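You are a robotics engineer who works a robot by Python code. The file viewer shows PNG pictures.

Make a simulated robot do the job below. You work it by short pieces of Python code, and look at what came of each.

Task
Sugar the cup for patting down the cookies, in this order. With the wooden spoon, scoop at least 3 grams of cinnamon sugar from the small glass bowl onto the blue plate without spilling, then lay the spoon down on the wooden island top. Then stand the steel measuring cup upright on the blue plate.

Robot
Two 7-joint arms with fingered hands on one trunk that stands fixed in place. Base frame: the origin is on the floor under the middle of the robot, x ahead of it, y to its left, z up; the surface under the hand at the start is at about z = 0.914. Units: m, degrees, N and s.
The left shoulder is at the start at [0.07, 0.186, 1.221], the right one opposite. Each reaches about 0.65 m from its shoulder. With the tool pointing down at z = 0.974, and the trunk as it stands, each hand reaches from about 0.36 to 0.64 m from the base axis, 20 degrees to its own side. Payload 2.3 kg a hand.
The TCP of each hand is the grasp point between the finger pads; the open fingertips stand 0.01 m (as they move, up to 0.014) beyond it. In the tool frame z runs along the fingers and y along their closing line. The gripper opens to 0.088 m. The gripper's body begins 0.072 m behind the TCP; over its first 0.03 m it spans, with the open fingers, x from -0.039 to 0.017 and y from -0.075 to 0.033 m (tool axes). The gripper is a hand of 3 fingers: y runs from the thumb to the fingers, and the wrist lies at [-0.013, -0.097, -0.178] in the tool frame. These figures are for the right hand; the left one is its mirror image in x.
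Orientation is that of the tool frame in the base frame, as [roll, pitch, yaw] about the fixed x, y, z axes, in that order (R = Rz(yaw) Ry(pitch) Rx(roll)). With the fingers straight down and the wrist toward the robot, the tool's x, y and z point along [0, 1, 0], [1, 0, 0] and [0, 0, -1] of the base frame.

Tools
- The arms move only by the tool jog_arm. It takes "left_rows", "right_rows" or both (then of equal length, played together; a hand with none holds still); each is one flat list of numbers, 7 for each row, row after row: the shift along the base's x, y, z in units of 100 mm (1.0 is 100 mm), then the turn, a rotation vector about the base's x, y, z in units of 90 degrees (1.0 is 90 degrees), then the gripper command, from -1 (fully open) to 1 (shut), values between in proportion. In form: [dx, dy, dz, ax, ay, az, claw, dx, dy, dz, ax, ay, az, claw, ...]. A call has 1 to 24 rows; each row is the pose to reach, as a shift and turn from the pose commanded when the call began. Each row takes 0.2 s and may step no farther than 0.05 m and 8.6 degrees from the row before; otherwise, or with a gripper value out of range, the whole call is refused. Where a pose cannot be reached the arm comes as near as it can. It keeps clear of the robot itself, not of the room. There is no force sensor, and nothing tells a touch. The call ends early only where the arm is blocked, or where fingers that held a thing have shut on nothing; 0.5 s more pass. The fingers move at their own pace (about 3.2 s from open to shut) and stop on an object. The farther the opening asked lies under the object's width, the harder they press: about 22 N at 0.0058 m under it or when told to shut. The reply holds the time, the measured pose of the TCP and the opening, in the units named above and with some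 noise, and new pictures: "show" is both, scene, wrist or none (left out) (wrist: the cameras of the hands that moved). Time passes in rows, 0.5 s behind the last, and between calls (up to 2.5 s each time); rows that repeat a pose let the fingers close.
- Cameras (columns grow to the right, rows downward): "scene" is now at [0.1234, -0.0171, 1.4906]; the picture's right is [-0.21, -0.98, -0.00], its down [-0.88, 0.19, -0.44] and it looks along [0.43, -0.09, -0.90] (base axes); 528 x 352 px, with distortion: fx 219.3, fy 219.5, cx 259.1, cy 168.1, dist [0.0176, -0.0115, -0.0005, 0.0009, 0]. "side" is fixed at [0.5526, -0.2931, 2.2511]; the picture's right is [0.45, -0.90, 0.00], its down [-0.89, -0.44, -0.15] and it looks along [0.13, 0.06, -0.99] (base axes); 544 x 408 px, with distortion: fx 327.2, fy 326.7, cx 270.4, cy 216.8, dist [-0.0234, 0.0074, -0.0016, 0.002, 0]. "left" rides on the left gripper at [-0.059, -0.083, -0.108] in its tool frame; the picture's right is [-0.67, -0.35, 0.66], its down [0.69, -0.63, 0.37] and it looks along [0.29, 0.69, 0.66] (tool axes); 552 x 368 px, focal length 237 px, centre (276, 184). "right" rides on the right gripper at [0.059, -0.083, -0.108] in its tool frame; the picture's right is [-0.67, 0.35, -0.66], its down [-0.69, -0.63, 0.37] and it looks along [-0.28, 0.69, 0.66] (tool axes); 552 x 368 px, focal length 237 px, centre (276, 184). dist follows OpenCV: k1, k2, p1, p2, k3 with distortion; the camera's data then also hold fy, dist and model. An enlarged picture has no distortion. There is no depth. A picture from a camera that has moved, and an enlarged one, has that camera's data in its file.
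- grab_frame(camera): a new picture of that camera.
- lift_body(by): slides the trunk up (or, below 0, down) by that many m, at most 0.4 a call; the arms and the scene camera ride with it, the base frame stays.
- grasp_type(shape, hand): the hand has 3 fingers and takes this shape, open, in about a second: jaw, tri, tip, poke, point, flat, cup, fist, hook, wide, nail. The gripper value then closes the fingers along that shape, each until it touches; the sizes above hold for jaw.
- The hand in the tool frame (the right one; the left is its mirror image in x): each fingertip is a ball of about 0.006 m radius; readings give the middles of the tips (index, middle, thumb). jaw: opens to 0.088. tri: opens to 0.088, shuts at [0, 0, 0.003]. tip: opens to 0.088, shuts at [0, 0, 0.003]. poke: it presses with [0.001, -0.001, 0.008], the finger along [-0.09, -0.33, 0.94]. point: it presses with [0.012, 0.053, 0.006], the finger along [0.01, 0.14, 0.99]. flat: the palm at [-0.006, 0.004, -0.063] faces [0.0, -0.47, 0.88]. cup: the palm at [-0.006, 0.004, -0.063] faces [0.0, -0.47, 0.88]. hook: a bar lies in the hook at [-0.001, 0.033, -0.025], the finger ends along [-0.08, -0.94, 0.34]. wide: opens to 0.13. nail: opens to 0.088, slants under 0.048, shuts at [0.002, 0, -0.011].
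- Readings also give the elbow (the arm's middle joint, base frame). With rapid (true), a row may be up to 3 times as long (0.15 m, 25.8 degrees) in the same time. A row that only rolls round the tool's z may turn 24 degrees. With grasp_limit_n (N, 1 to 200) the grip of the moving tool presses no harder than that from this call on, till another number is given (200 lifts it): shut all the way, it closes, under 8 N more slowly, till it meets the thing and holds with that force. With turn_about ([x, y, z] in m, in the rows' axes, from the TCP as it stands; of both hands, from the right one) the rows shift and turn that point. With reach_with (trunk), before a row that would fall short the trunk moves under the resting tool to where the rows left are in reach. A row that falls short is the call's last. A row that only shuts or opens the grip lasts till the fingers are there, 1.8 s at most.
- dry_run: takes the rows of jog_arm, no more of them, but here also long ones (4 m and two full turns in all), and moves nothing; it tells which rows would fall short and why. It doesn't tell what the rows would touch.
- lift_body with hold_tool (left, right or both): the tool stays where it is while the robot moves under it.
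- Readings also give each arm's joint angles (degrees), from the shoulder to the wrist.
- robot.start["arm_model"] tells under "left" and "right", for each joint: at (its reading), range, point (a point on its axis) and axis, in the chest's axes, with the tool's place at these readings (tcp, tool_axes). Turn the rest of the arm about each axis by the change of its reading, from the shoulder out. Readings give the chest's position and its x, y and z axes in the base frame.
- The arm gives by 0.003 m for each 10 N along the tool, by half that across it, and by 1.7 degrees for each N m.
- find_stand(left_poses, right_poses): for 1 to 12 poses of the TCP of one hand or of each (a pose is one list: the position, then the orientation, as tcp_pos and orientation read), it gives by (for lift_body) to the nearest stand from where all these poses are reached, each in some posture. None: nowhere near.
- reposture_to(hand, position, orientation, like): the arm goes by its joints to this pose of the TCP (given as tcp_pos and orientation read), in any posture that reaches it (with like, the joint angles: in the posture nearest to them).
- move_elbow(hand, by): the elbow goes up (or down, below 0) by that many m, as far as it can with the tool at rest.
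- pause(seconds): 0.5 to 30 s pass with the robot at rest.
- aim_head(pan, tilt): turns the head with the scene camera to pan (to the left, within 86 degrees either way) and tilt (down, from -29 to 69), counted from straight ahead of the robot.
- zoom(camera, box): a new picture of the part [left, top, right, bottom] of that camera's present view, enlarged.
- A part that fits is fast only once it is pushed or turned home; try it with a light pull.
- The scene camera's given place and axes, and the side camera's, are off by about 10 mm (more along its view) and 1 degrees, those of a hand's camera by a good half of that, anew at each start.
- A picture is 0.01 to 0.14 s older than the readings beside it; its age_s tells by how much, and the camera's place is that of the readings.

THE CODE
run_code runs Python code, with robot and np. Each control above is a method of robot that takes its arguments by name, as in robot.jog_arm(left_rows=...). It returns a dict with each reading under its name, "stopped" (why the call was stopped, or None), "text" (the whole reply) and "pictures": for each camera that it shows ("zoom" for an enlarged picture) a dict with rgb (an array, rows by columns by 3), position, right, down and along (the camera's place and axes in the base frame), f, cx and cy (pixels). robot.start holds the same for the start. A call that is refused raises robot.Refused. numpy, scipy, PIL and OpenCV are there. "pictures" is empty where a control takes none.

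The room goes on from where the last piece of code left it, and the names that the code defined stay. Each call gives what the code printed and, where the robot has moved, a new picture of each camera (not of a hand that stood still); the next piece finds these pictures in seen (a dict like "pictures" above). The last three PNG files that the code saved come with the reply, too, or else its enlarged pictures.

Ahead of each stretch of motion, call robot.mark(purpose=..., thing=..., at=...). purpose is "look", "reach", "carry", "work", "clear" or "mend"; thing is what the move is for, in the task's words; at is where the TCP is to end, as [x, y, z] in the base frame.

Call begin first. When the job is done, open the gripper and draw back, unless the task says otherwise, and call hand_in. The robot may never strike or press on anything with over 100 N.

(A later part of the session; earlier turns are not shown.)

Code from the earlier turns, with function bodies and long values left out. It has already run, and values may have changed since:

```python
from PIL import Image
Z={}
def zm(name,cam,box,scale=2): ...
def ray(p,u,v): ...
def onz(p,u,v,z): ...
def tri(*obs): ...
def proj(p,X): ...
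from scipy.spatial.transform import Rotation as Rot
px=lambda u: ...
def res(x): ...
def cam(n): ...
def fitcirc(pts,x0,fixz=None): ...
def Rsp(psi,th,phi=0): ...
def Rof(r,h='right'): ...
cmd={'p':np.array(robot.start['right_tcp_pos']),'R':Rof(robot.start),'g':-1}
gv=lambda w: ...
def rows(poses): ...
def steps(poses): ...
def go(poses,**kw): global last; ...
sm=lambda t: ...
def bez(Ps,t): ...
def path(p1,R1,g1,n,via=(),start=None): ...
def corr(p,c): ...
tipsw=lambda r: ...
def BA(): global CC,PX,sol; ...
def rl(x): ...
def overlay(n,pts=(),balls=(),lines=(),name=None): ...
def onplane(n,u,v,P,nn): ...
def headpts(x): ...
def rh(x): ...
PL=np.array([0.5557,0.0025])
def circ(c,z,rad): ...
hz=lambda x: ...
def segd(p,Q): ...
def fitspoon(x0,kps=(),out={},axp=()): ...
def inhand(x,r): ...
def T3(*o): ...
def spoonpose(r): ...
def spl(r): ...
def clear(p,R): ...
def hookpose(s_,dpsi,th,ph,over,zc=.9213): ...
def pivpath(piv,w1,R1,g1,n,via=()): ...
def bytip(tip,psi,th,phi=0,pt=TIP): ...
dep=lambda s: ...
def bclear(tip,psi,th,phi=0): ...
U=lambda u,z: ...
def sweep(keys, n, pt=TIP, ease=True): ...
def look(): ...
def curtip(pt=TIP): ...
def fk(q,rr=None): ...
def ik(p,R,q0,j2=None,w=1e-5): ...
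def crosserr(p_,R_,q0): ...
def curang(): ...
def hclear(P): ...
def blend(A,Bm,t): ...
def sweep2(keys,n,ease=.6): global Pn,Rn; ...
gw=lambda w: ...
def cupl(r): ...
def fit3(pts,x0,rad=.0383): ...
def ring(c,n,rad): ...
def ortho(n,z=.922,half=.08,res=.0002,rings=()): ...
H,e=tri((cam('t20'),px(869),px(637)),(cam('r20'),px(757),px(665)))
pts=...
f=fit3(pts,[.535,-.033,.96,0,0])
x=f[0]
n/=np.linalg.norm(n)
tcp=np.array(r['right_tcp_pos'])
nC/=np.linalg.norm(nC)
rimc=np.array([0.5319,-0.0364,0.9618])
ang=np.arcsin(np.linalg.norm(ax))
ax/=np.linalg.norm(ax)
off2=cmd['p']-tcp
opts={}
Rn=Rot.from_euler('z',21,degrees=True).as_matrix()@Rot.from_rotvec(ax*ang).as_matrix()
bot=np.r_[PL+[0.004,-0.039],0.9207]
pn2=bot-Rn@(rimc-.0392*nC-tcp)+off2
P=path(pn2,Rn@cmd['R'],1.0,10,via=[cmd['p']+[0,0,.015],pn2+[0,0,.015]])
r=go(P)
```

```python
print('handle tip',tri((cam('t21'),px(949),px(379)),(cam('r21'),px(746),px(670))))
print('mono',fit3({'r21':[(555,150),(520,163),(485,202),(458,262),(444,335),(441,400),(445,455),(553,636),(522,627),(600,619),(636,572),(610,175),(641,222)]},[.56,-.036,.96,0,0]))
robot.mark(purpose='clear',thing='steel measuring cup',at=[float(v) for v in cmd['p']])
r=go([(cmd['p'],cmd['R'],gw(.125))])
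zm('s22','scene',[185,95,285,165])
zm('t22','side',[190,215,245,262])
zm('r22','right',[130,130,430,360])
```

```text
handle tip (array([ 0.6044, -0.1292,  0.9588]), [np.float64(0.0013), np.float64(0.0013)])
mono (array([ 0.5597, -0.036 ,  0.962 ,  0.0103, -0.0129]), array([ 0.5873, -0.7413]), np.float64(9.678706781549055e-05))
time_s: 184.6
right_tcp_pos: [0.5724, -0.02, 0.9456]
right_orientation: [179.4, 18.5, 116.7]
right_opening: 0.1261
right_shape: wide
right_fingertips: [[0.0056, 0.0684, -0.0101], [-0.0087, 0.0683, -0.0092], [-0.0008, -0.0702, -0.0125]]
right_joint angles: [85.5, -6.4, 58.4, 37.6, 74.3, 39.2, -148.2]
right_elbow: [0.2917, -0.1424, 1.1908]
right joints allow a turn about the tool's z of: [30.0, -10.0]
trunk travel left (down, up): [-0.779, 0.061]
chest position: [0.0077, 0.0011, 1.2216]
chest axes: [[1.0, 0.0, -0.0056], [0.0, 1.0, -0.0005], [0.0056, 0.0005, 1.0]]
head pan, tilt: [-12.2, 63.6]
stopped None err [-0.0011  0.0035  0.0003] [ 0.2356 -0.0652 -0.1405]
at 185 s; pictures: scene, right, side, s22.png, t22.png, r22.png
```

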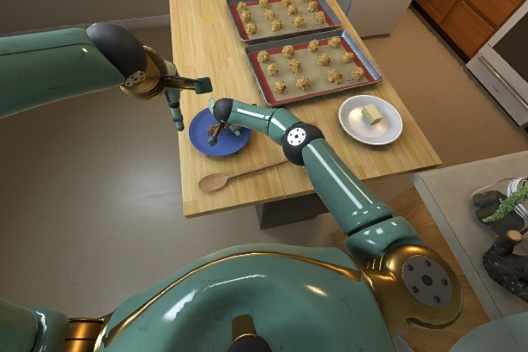

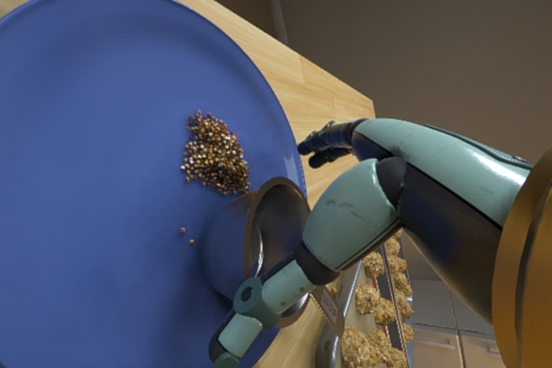

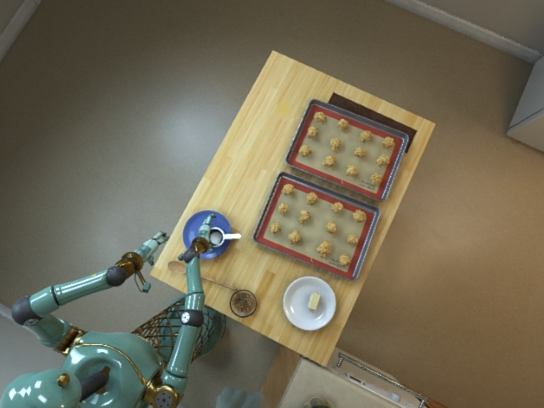

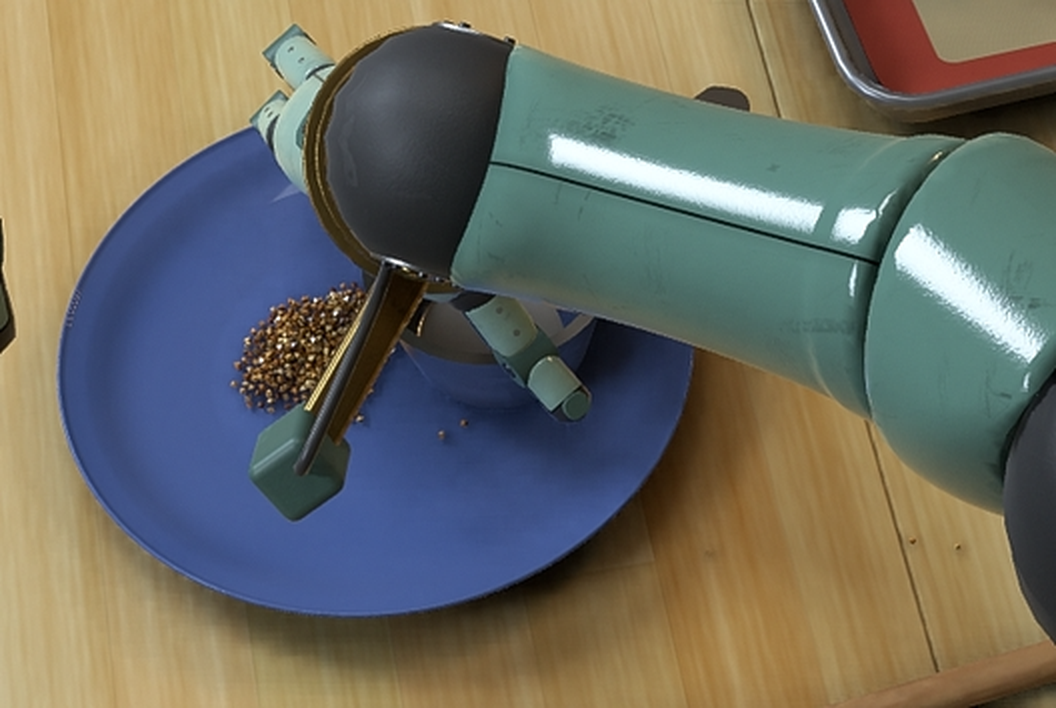

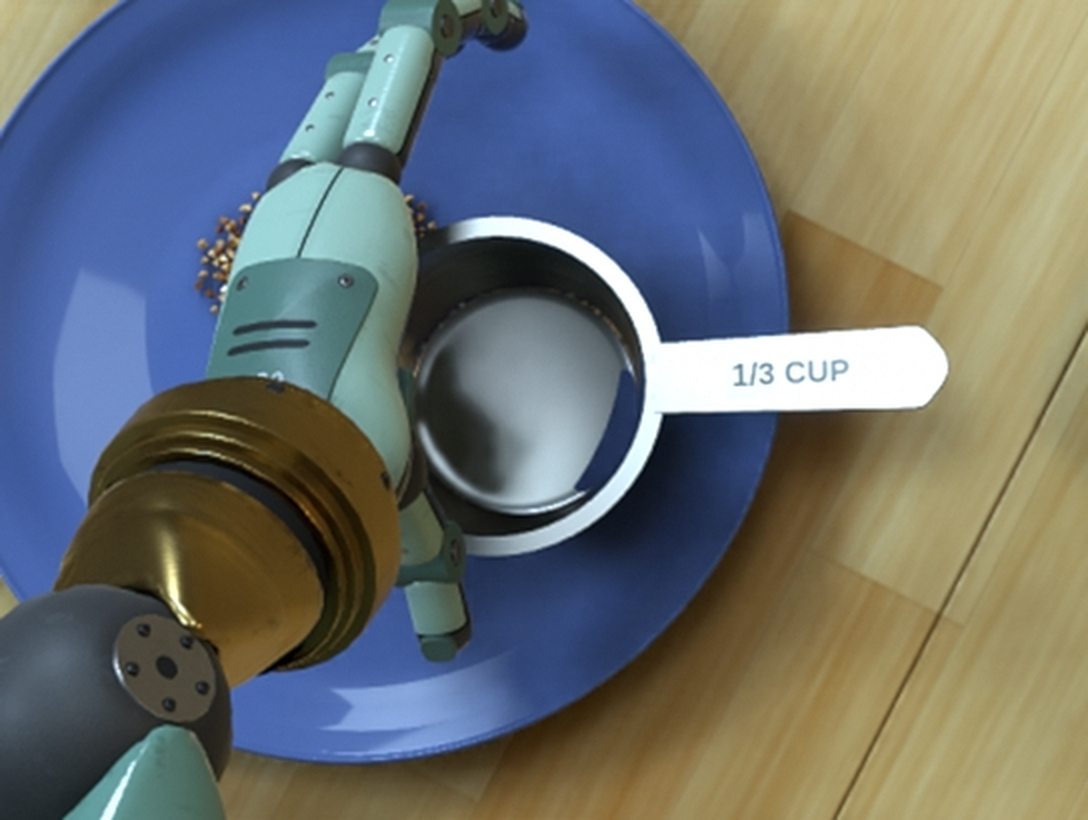

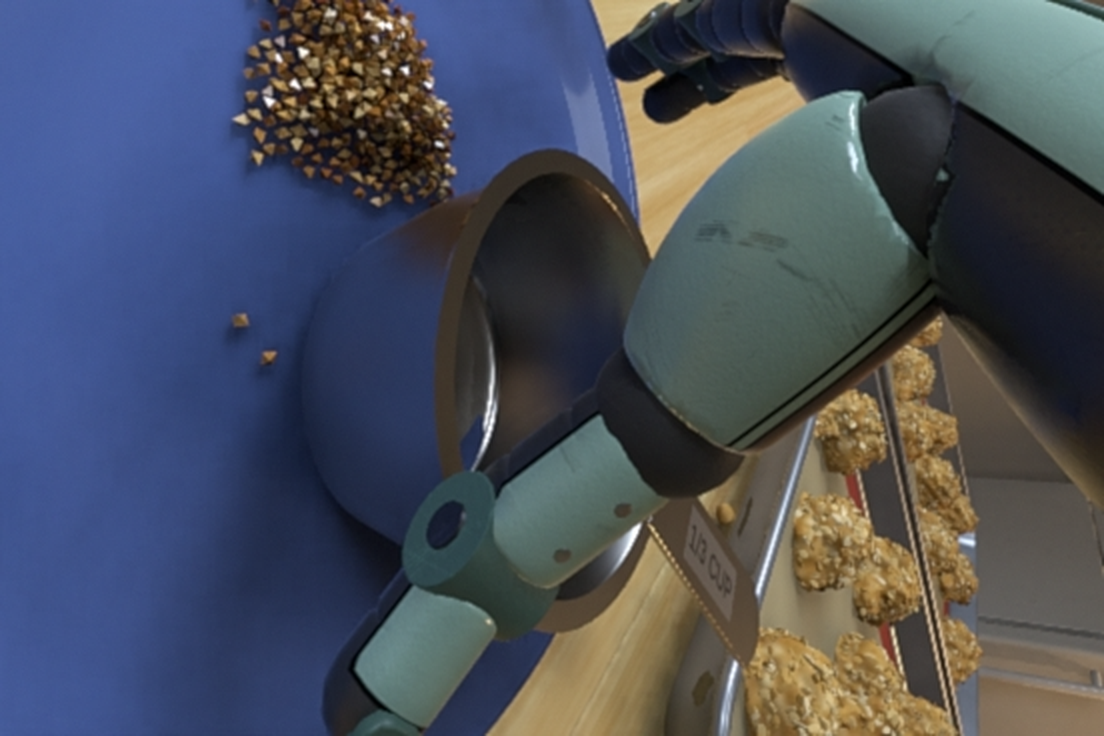

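```python
pe=np.array([0.50,-0.19,1.09])
P=path(pe,Rsp(103,5,0),cmd['g'],11,via=[cmd['p']+[-.002,.003,.07],cmd['p']+[-.015,-.04,.135]])
d=robot.dry_run(right_rows=rows(P));print(d['text'])
assert d['text'].startswith('every')
robot.mark(purpose='clear',thing='steel measuring cup',at=[float(v) for v in pe])
r=go(P)
zm('s23','scene',[175,90,325,200])
zm('t23','side',[160,200,290,325])
zm('l23','left',[320,115,490,245])
```

```text
every row is in reach
right fingertips at the last pose, as now bent (base frame): [[0.564, -0.167, 1.1], [0.568, -0.181, 1.1], [0.429, -0.203, 1.103]]
time_s: 188.1
right_tcp_pos: [0.4985, -0.1897, 1.0894]
right_orientation: [-179.8, 4.9, 103.1]
right_opening: 0.1244
right_shape: wide
right_fingertips: [[0.0056, 0.0684, -0.0101], [-0.0087, 0.0683, -0.0092], [-0.001, -0.0693, -0.0116]]
right_joint angles: [117.4, 45.8, 63.1, 95.0, 81.5, 54.1, -140.8]
right_elbow: [0.2275, -0.3364, 1.2917]
right joints allow a turn about the tool's z of: [110.0, -10.0]
trunk travel left (down, up): [-0.779, 0.061]
chest position: [0.0066, -0.0021, 1.2208]
chest axes: [[1.0, 0.0, -0.0052], [0.0, 1.0, 0.0012], [0.0052, -0.0012, 1.0]]
head pan, tilt: [-12.2, 63.6]
stopped None err [-0.0015  0.0003 -0.0006] [0.0524 0.2167 0.0827]
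at 188 s; pictures: scene, right, side, s23.png, t23.png, l23.png
```

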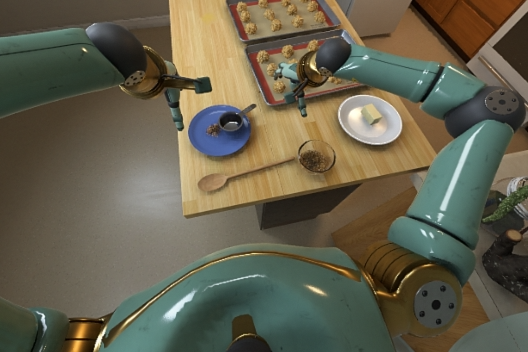

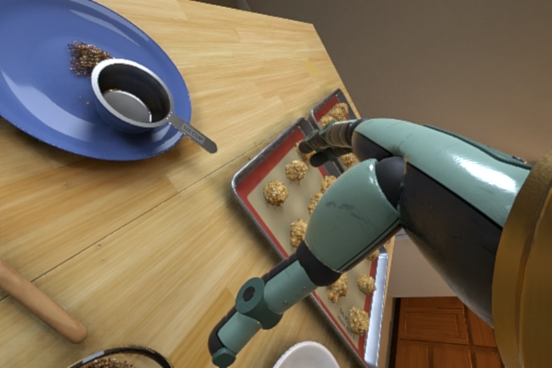

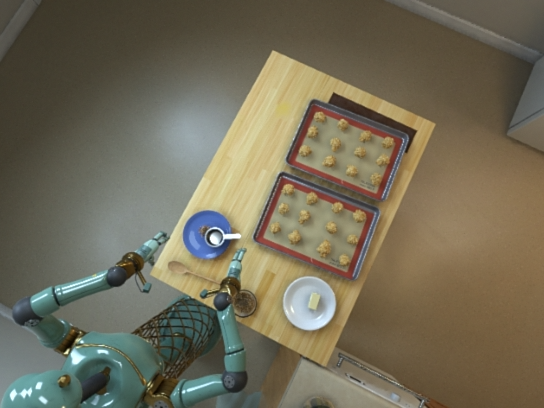

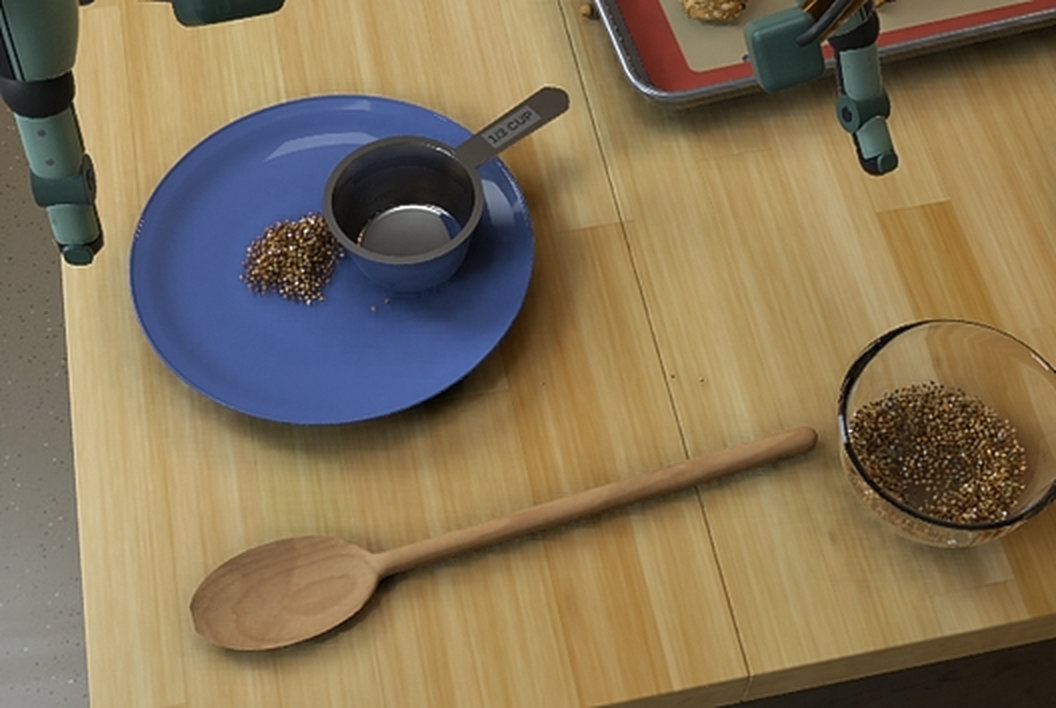

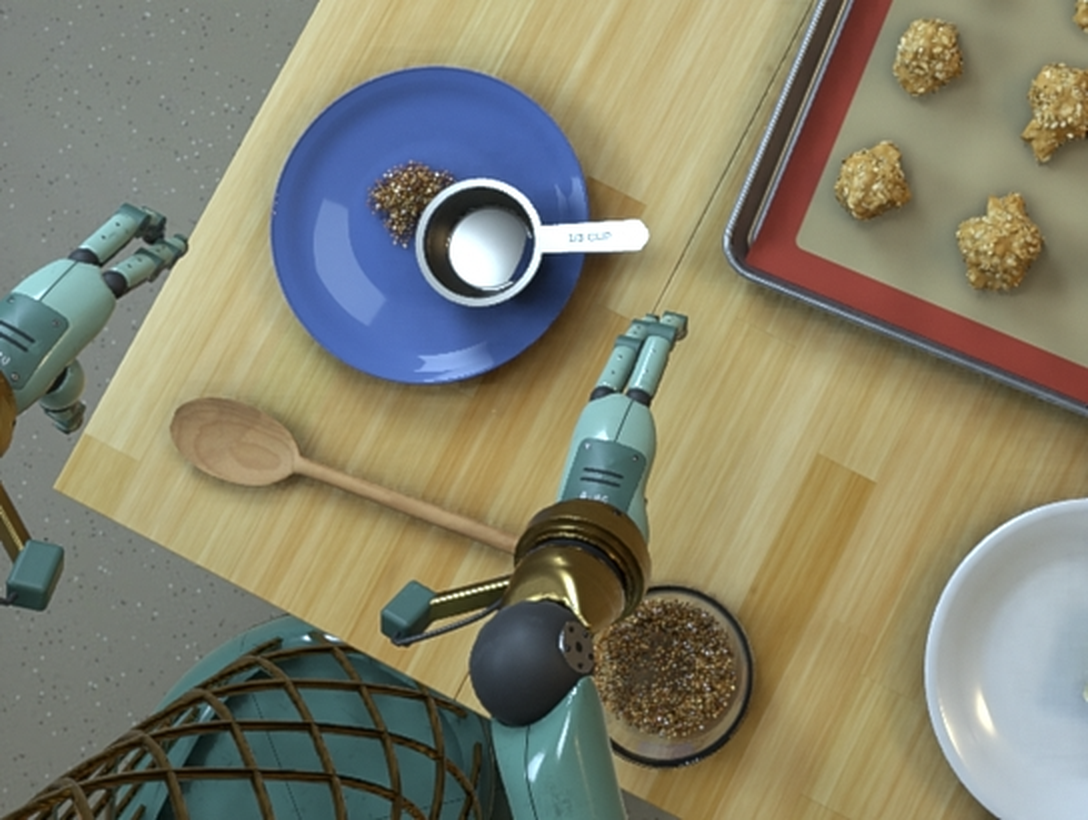

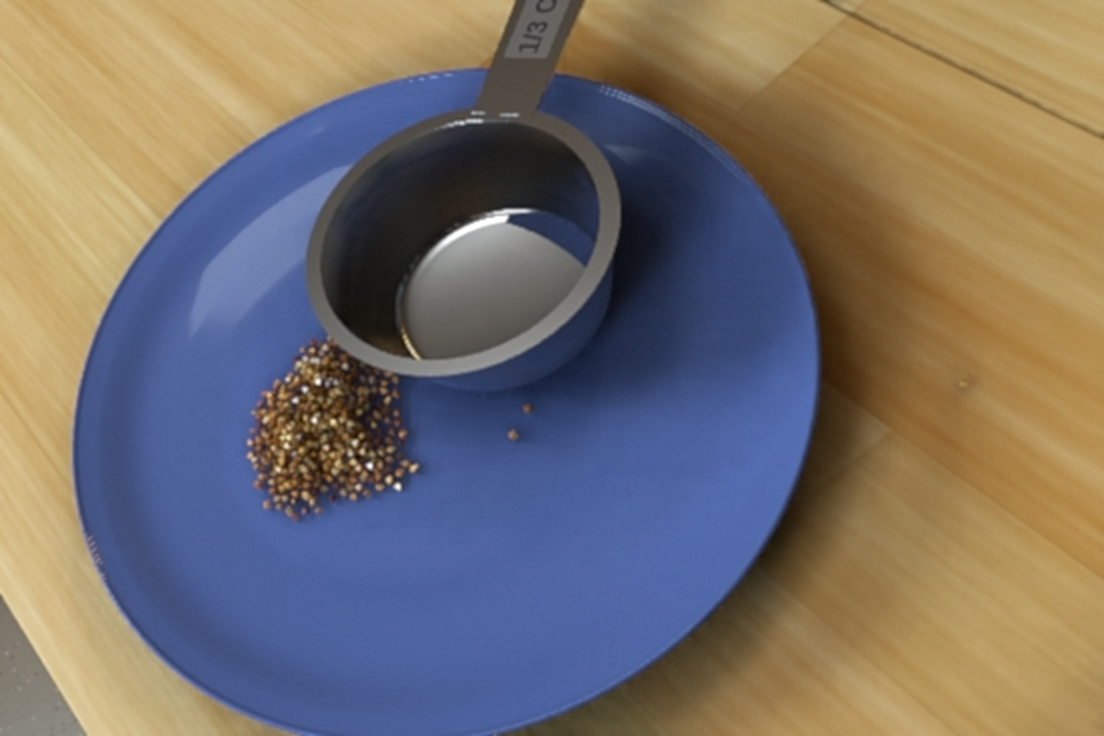

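```python
pts={'l23':[(306,268),(325,205),(370,153),(440,116),(580,132),(610,170),(621,215),(605,275),(560,330),(500,363),(430,377),(365,362),(322,322)],'s23':[(323,200),(340,163),(400,135),(485,195),(470,237),(405,264),(345,243)]}
print(fit3(pts,[.56,-.036,.96,0,0]))
print('handle tip',tri((cam('t23'),px(649),px(234)),(cam('s23'),px(564),px(91))))
W=Image.new('RGB',(1600,1200))
for i,src in enumerate((robot.start['pictures'],seen)):
    W.paste(Image.fromarray(src['scene']['rgb']).crop((170,40,410,220)).resize((800,600),Image.LANCZOS),(800*i,0))
    W.paste(Image.fromarray(src['side']['rgb']).crop((100,80,480,365)).resize((800,600),Image.LANCZOS),(800*i,600))
W.save('cmp.png')
Pc=onz(cam('s23'),px(588),px(9),.917);print('crumb',Pc)
for n in ('s1','s2','t1','s3','s4','t2'):
    u,v=proj(cam(n),Pc)[0];h,w=Z[n]['rgb'].shape[:2]
    print(n,round(u),round(v),0<u<w and 0<v<h)
    if 0<u<w and 0<v<h:
        overlay(n,lines=[ring(Pc,np.array([0,0,1.]),.012)],name='crumb');break
```

```text
(array([ 0.5567, -0.0364,  0.9611, -0.003 , -0.0171]), array([-0.1692, -0.98  ]), np.float64(0.0003081003830284478))
handle tip (array([ 0.6085, -0.1259,  0.9586]), [np.float64(0.0006), np.float64(0.0006)])
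crumb [ 0.7018 -0.159   0.917 ]
s1 337 3 True
at 188 s; pictures: cmp.png, crumb.png
```

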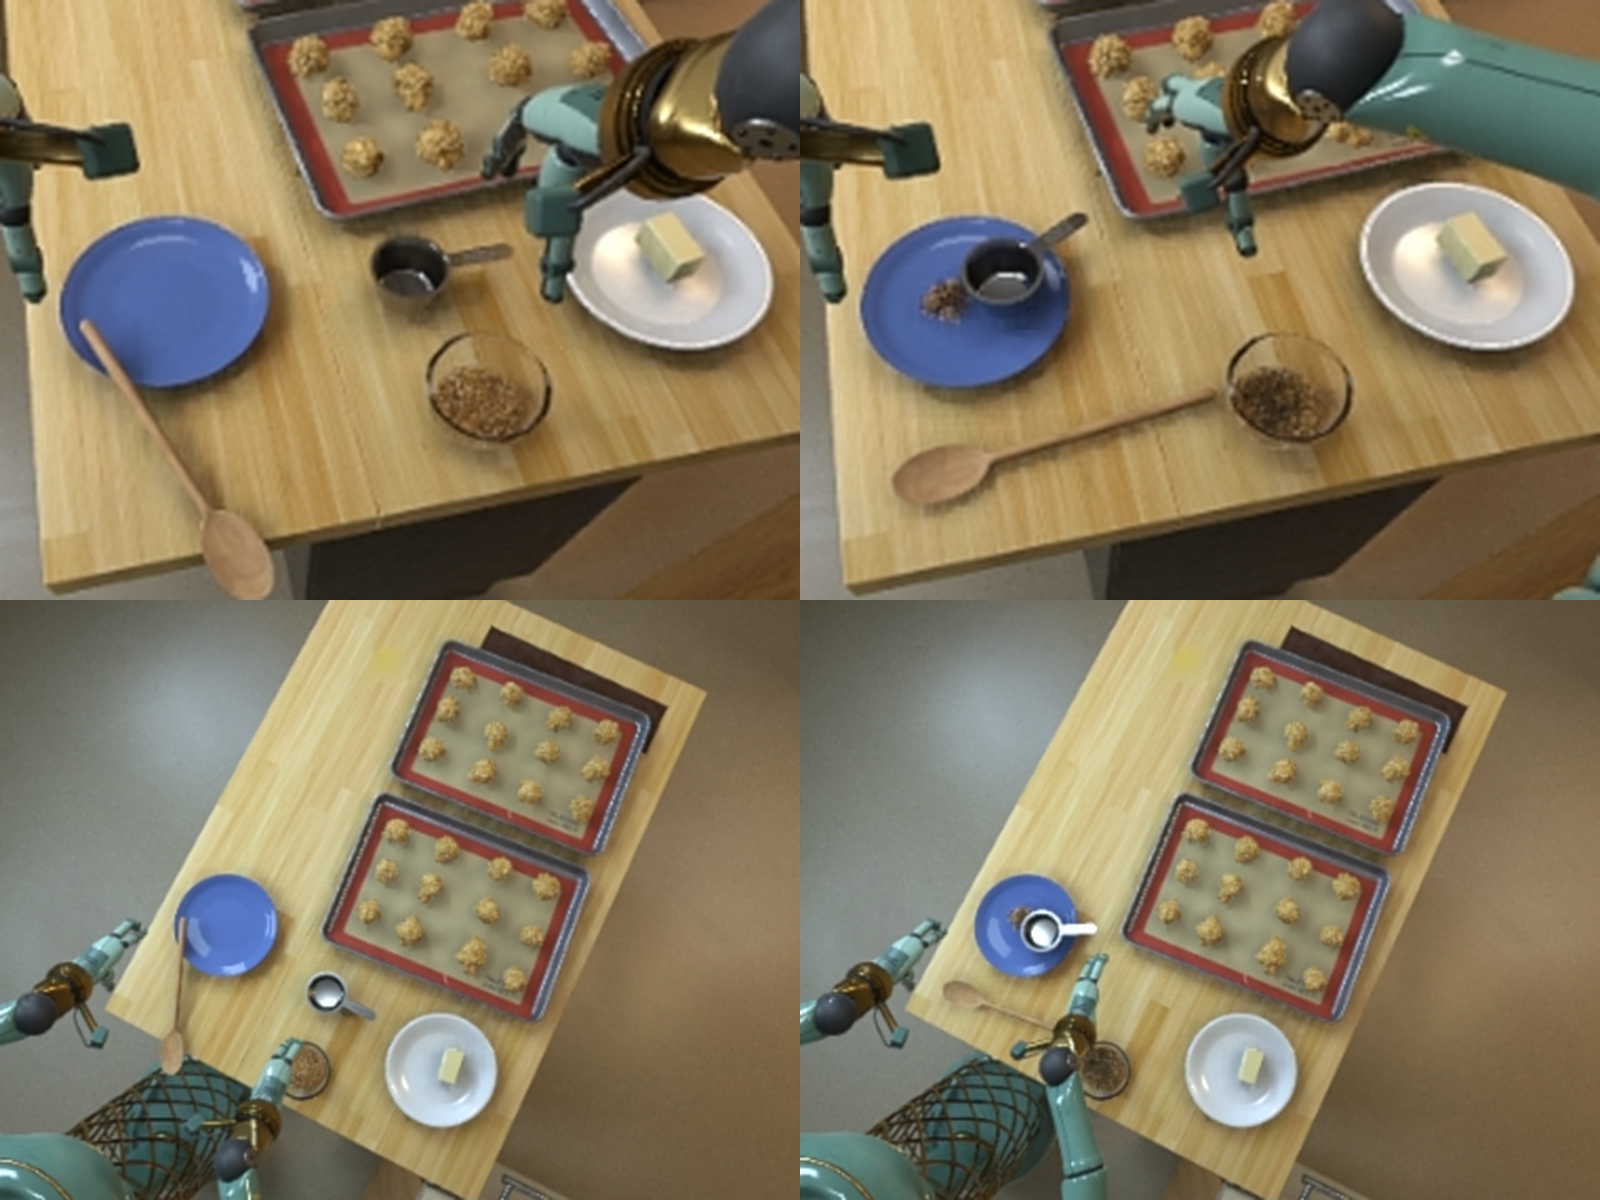

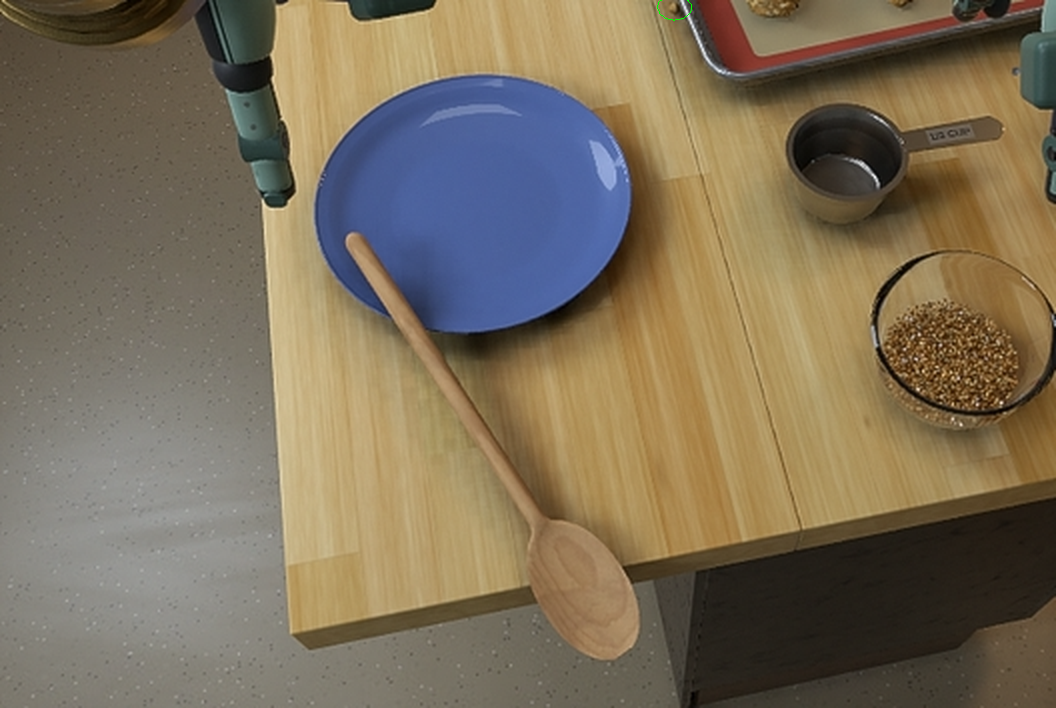

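Request:
hand_in()

```text
Handed in.
```

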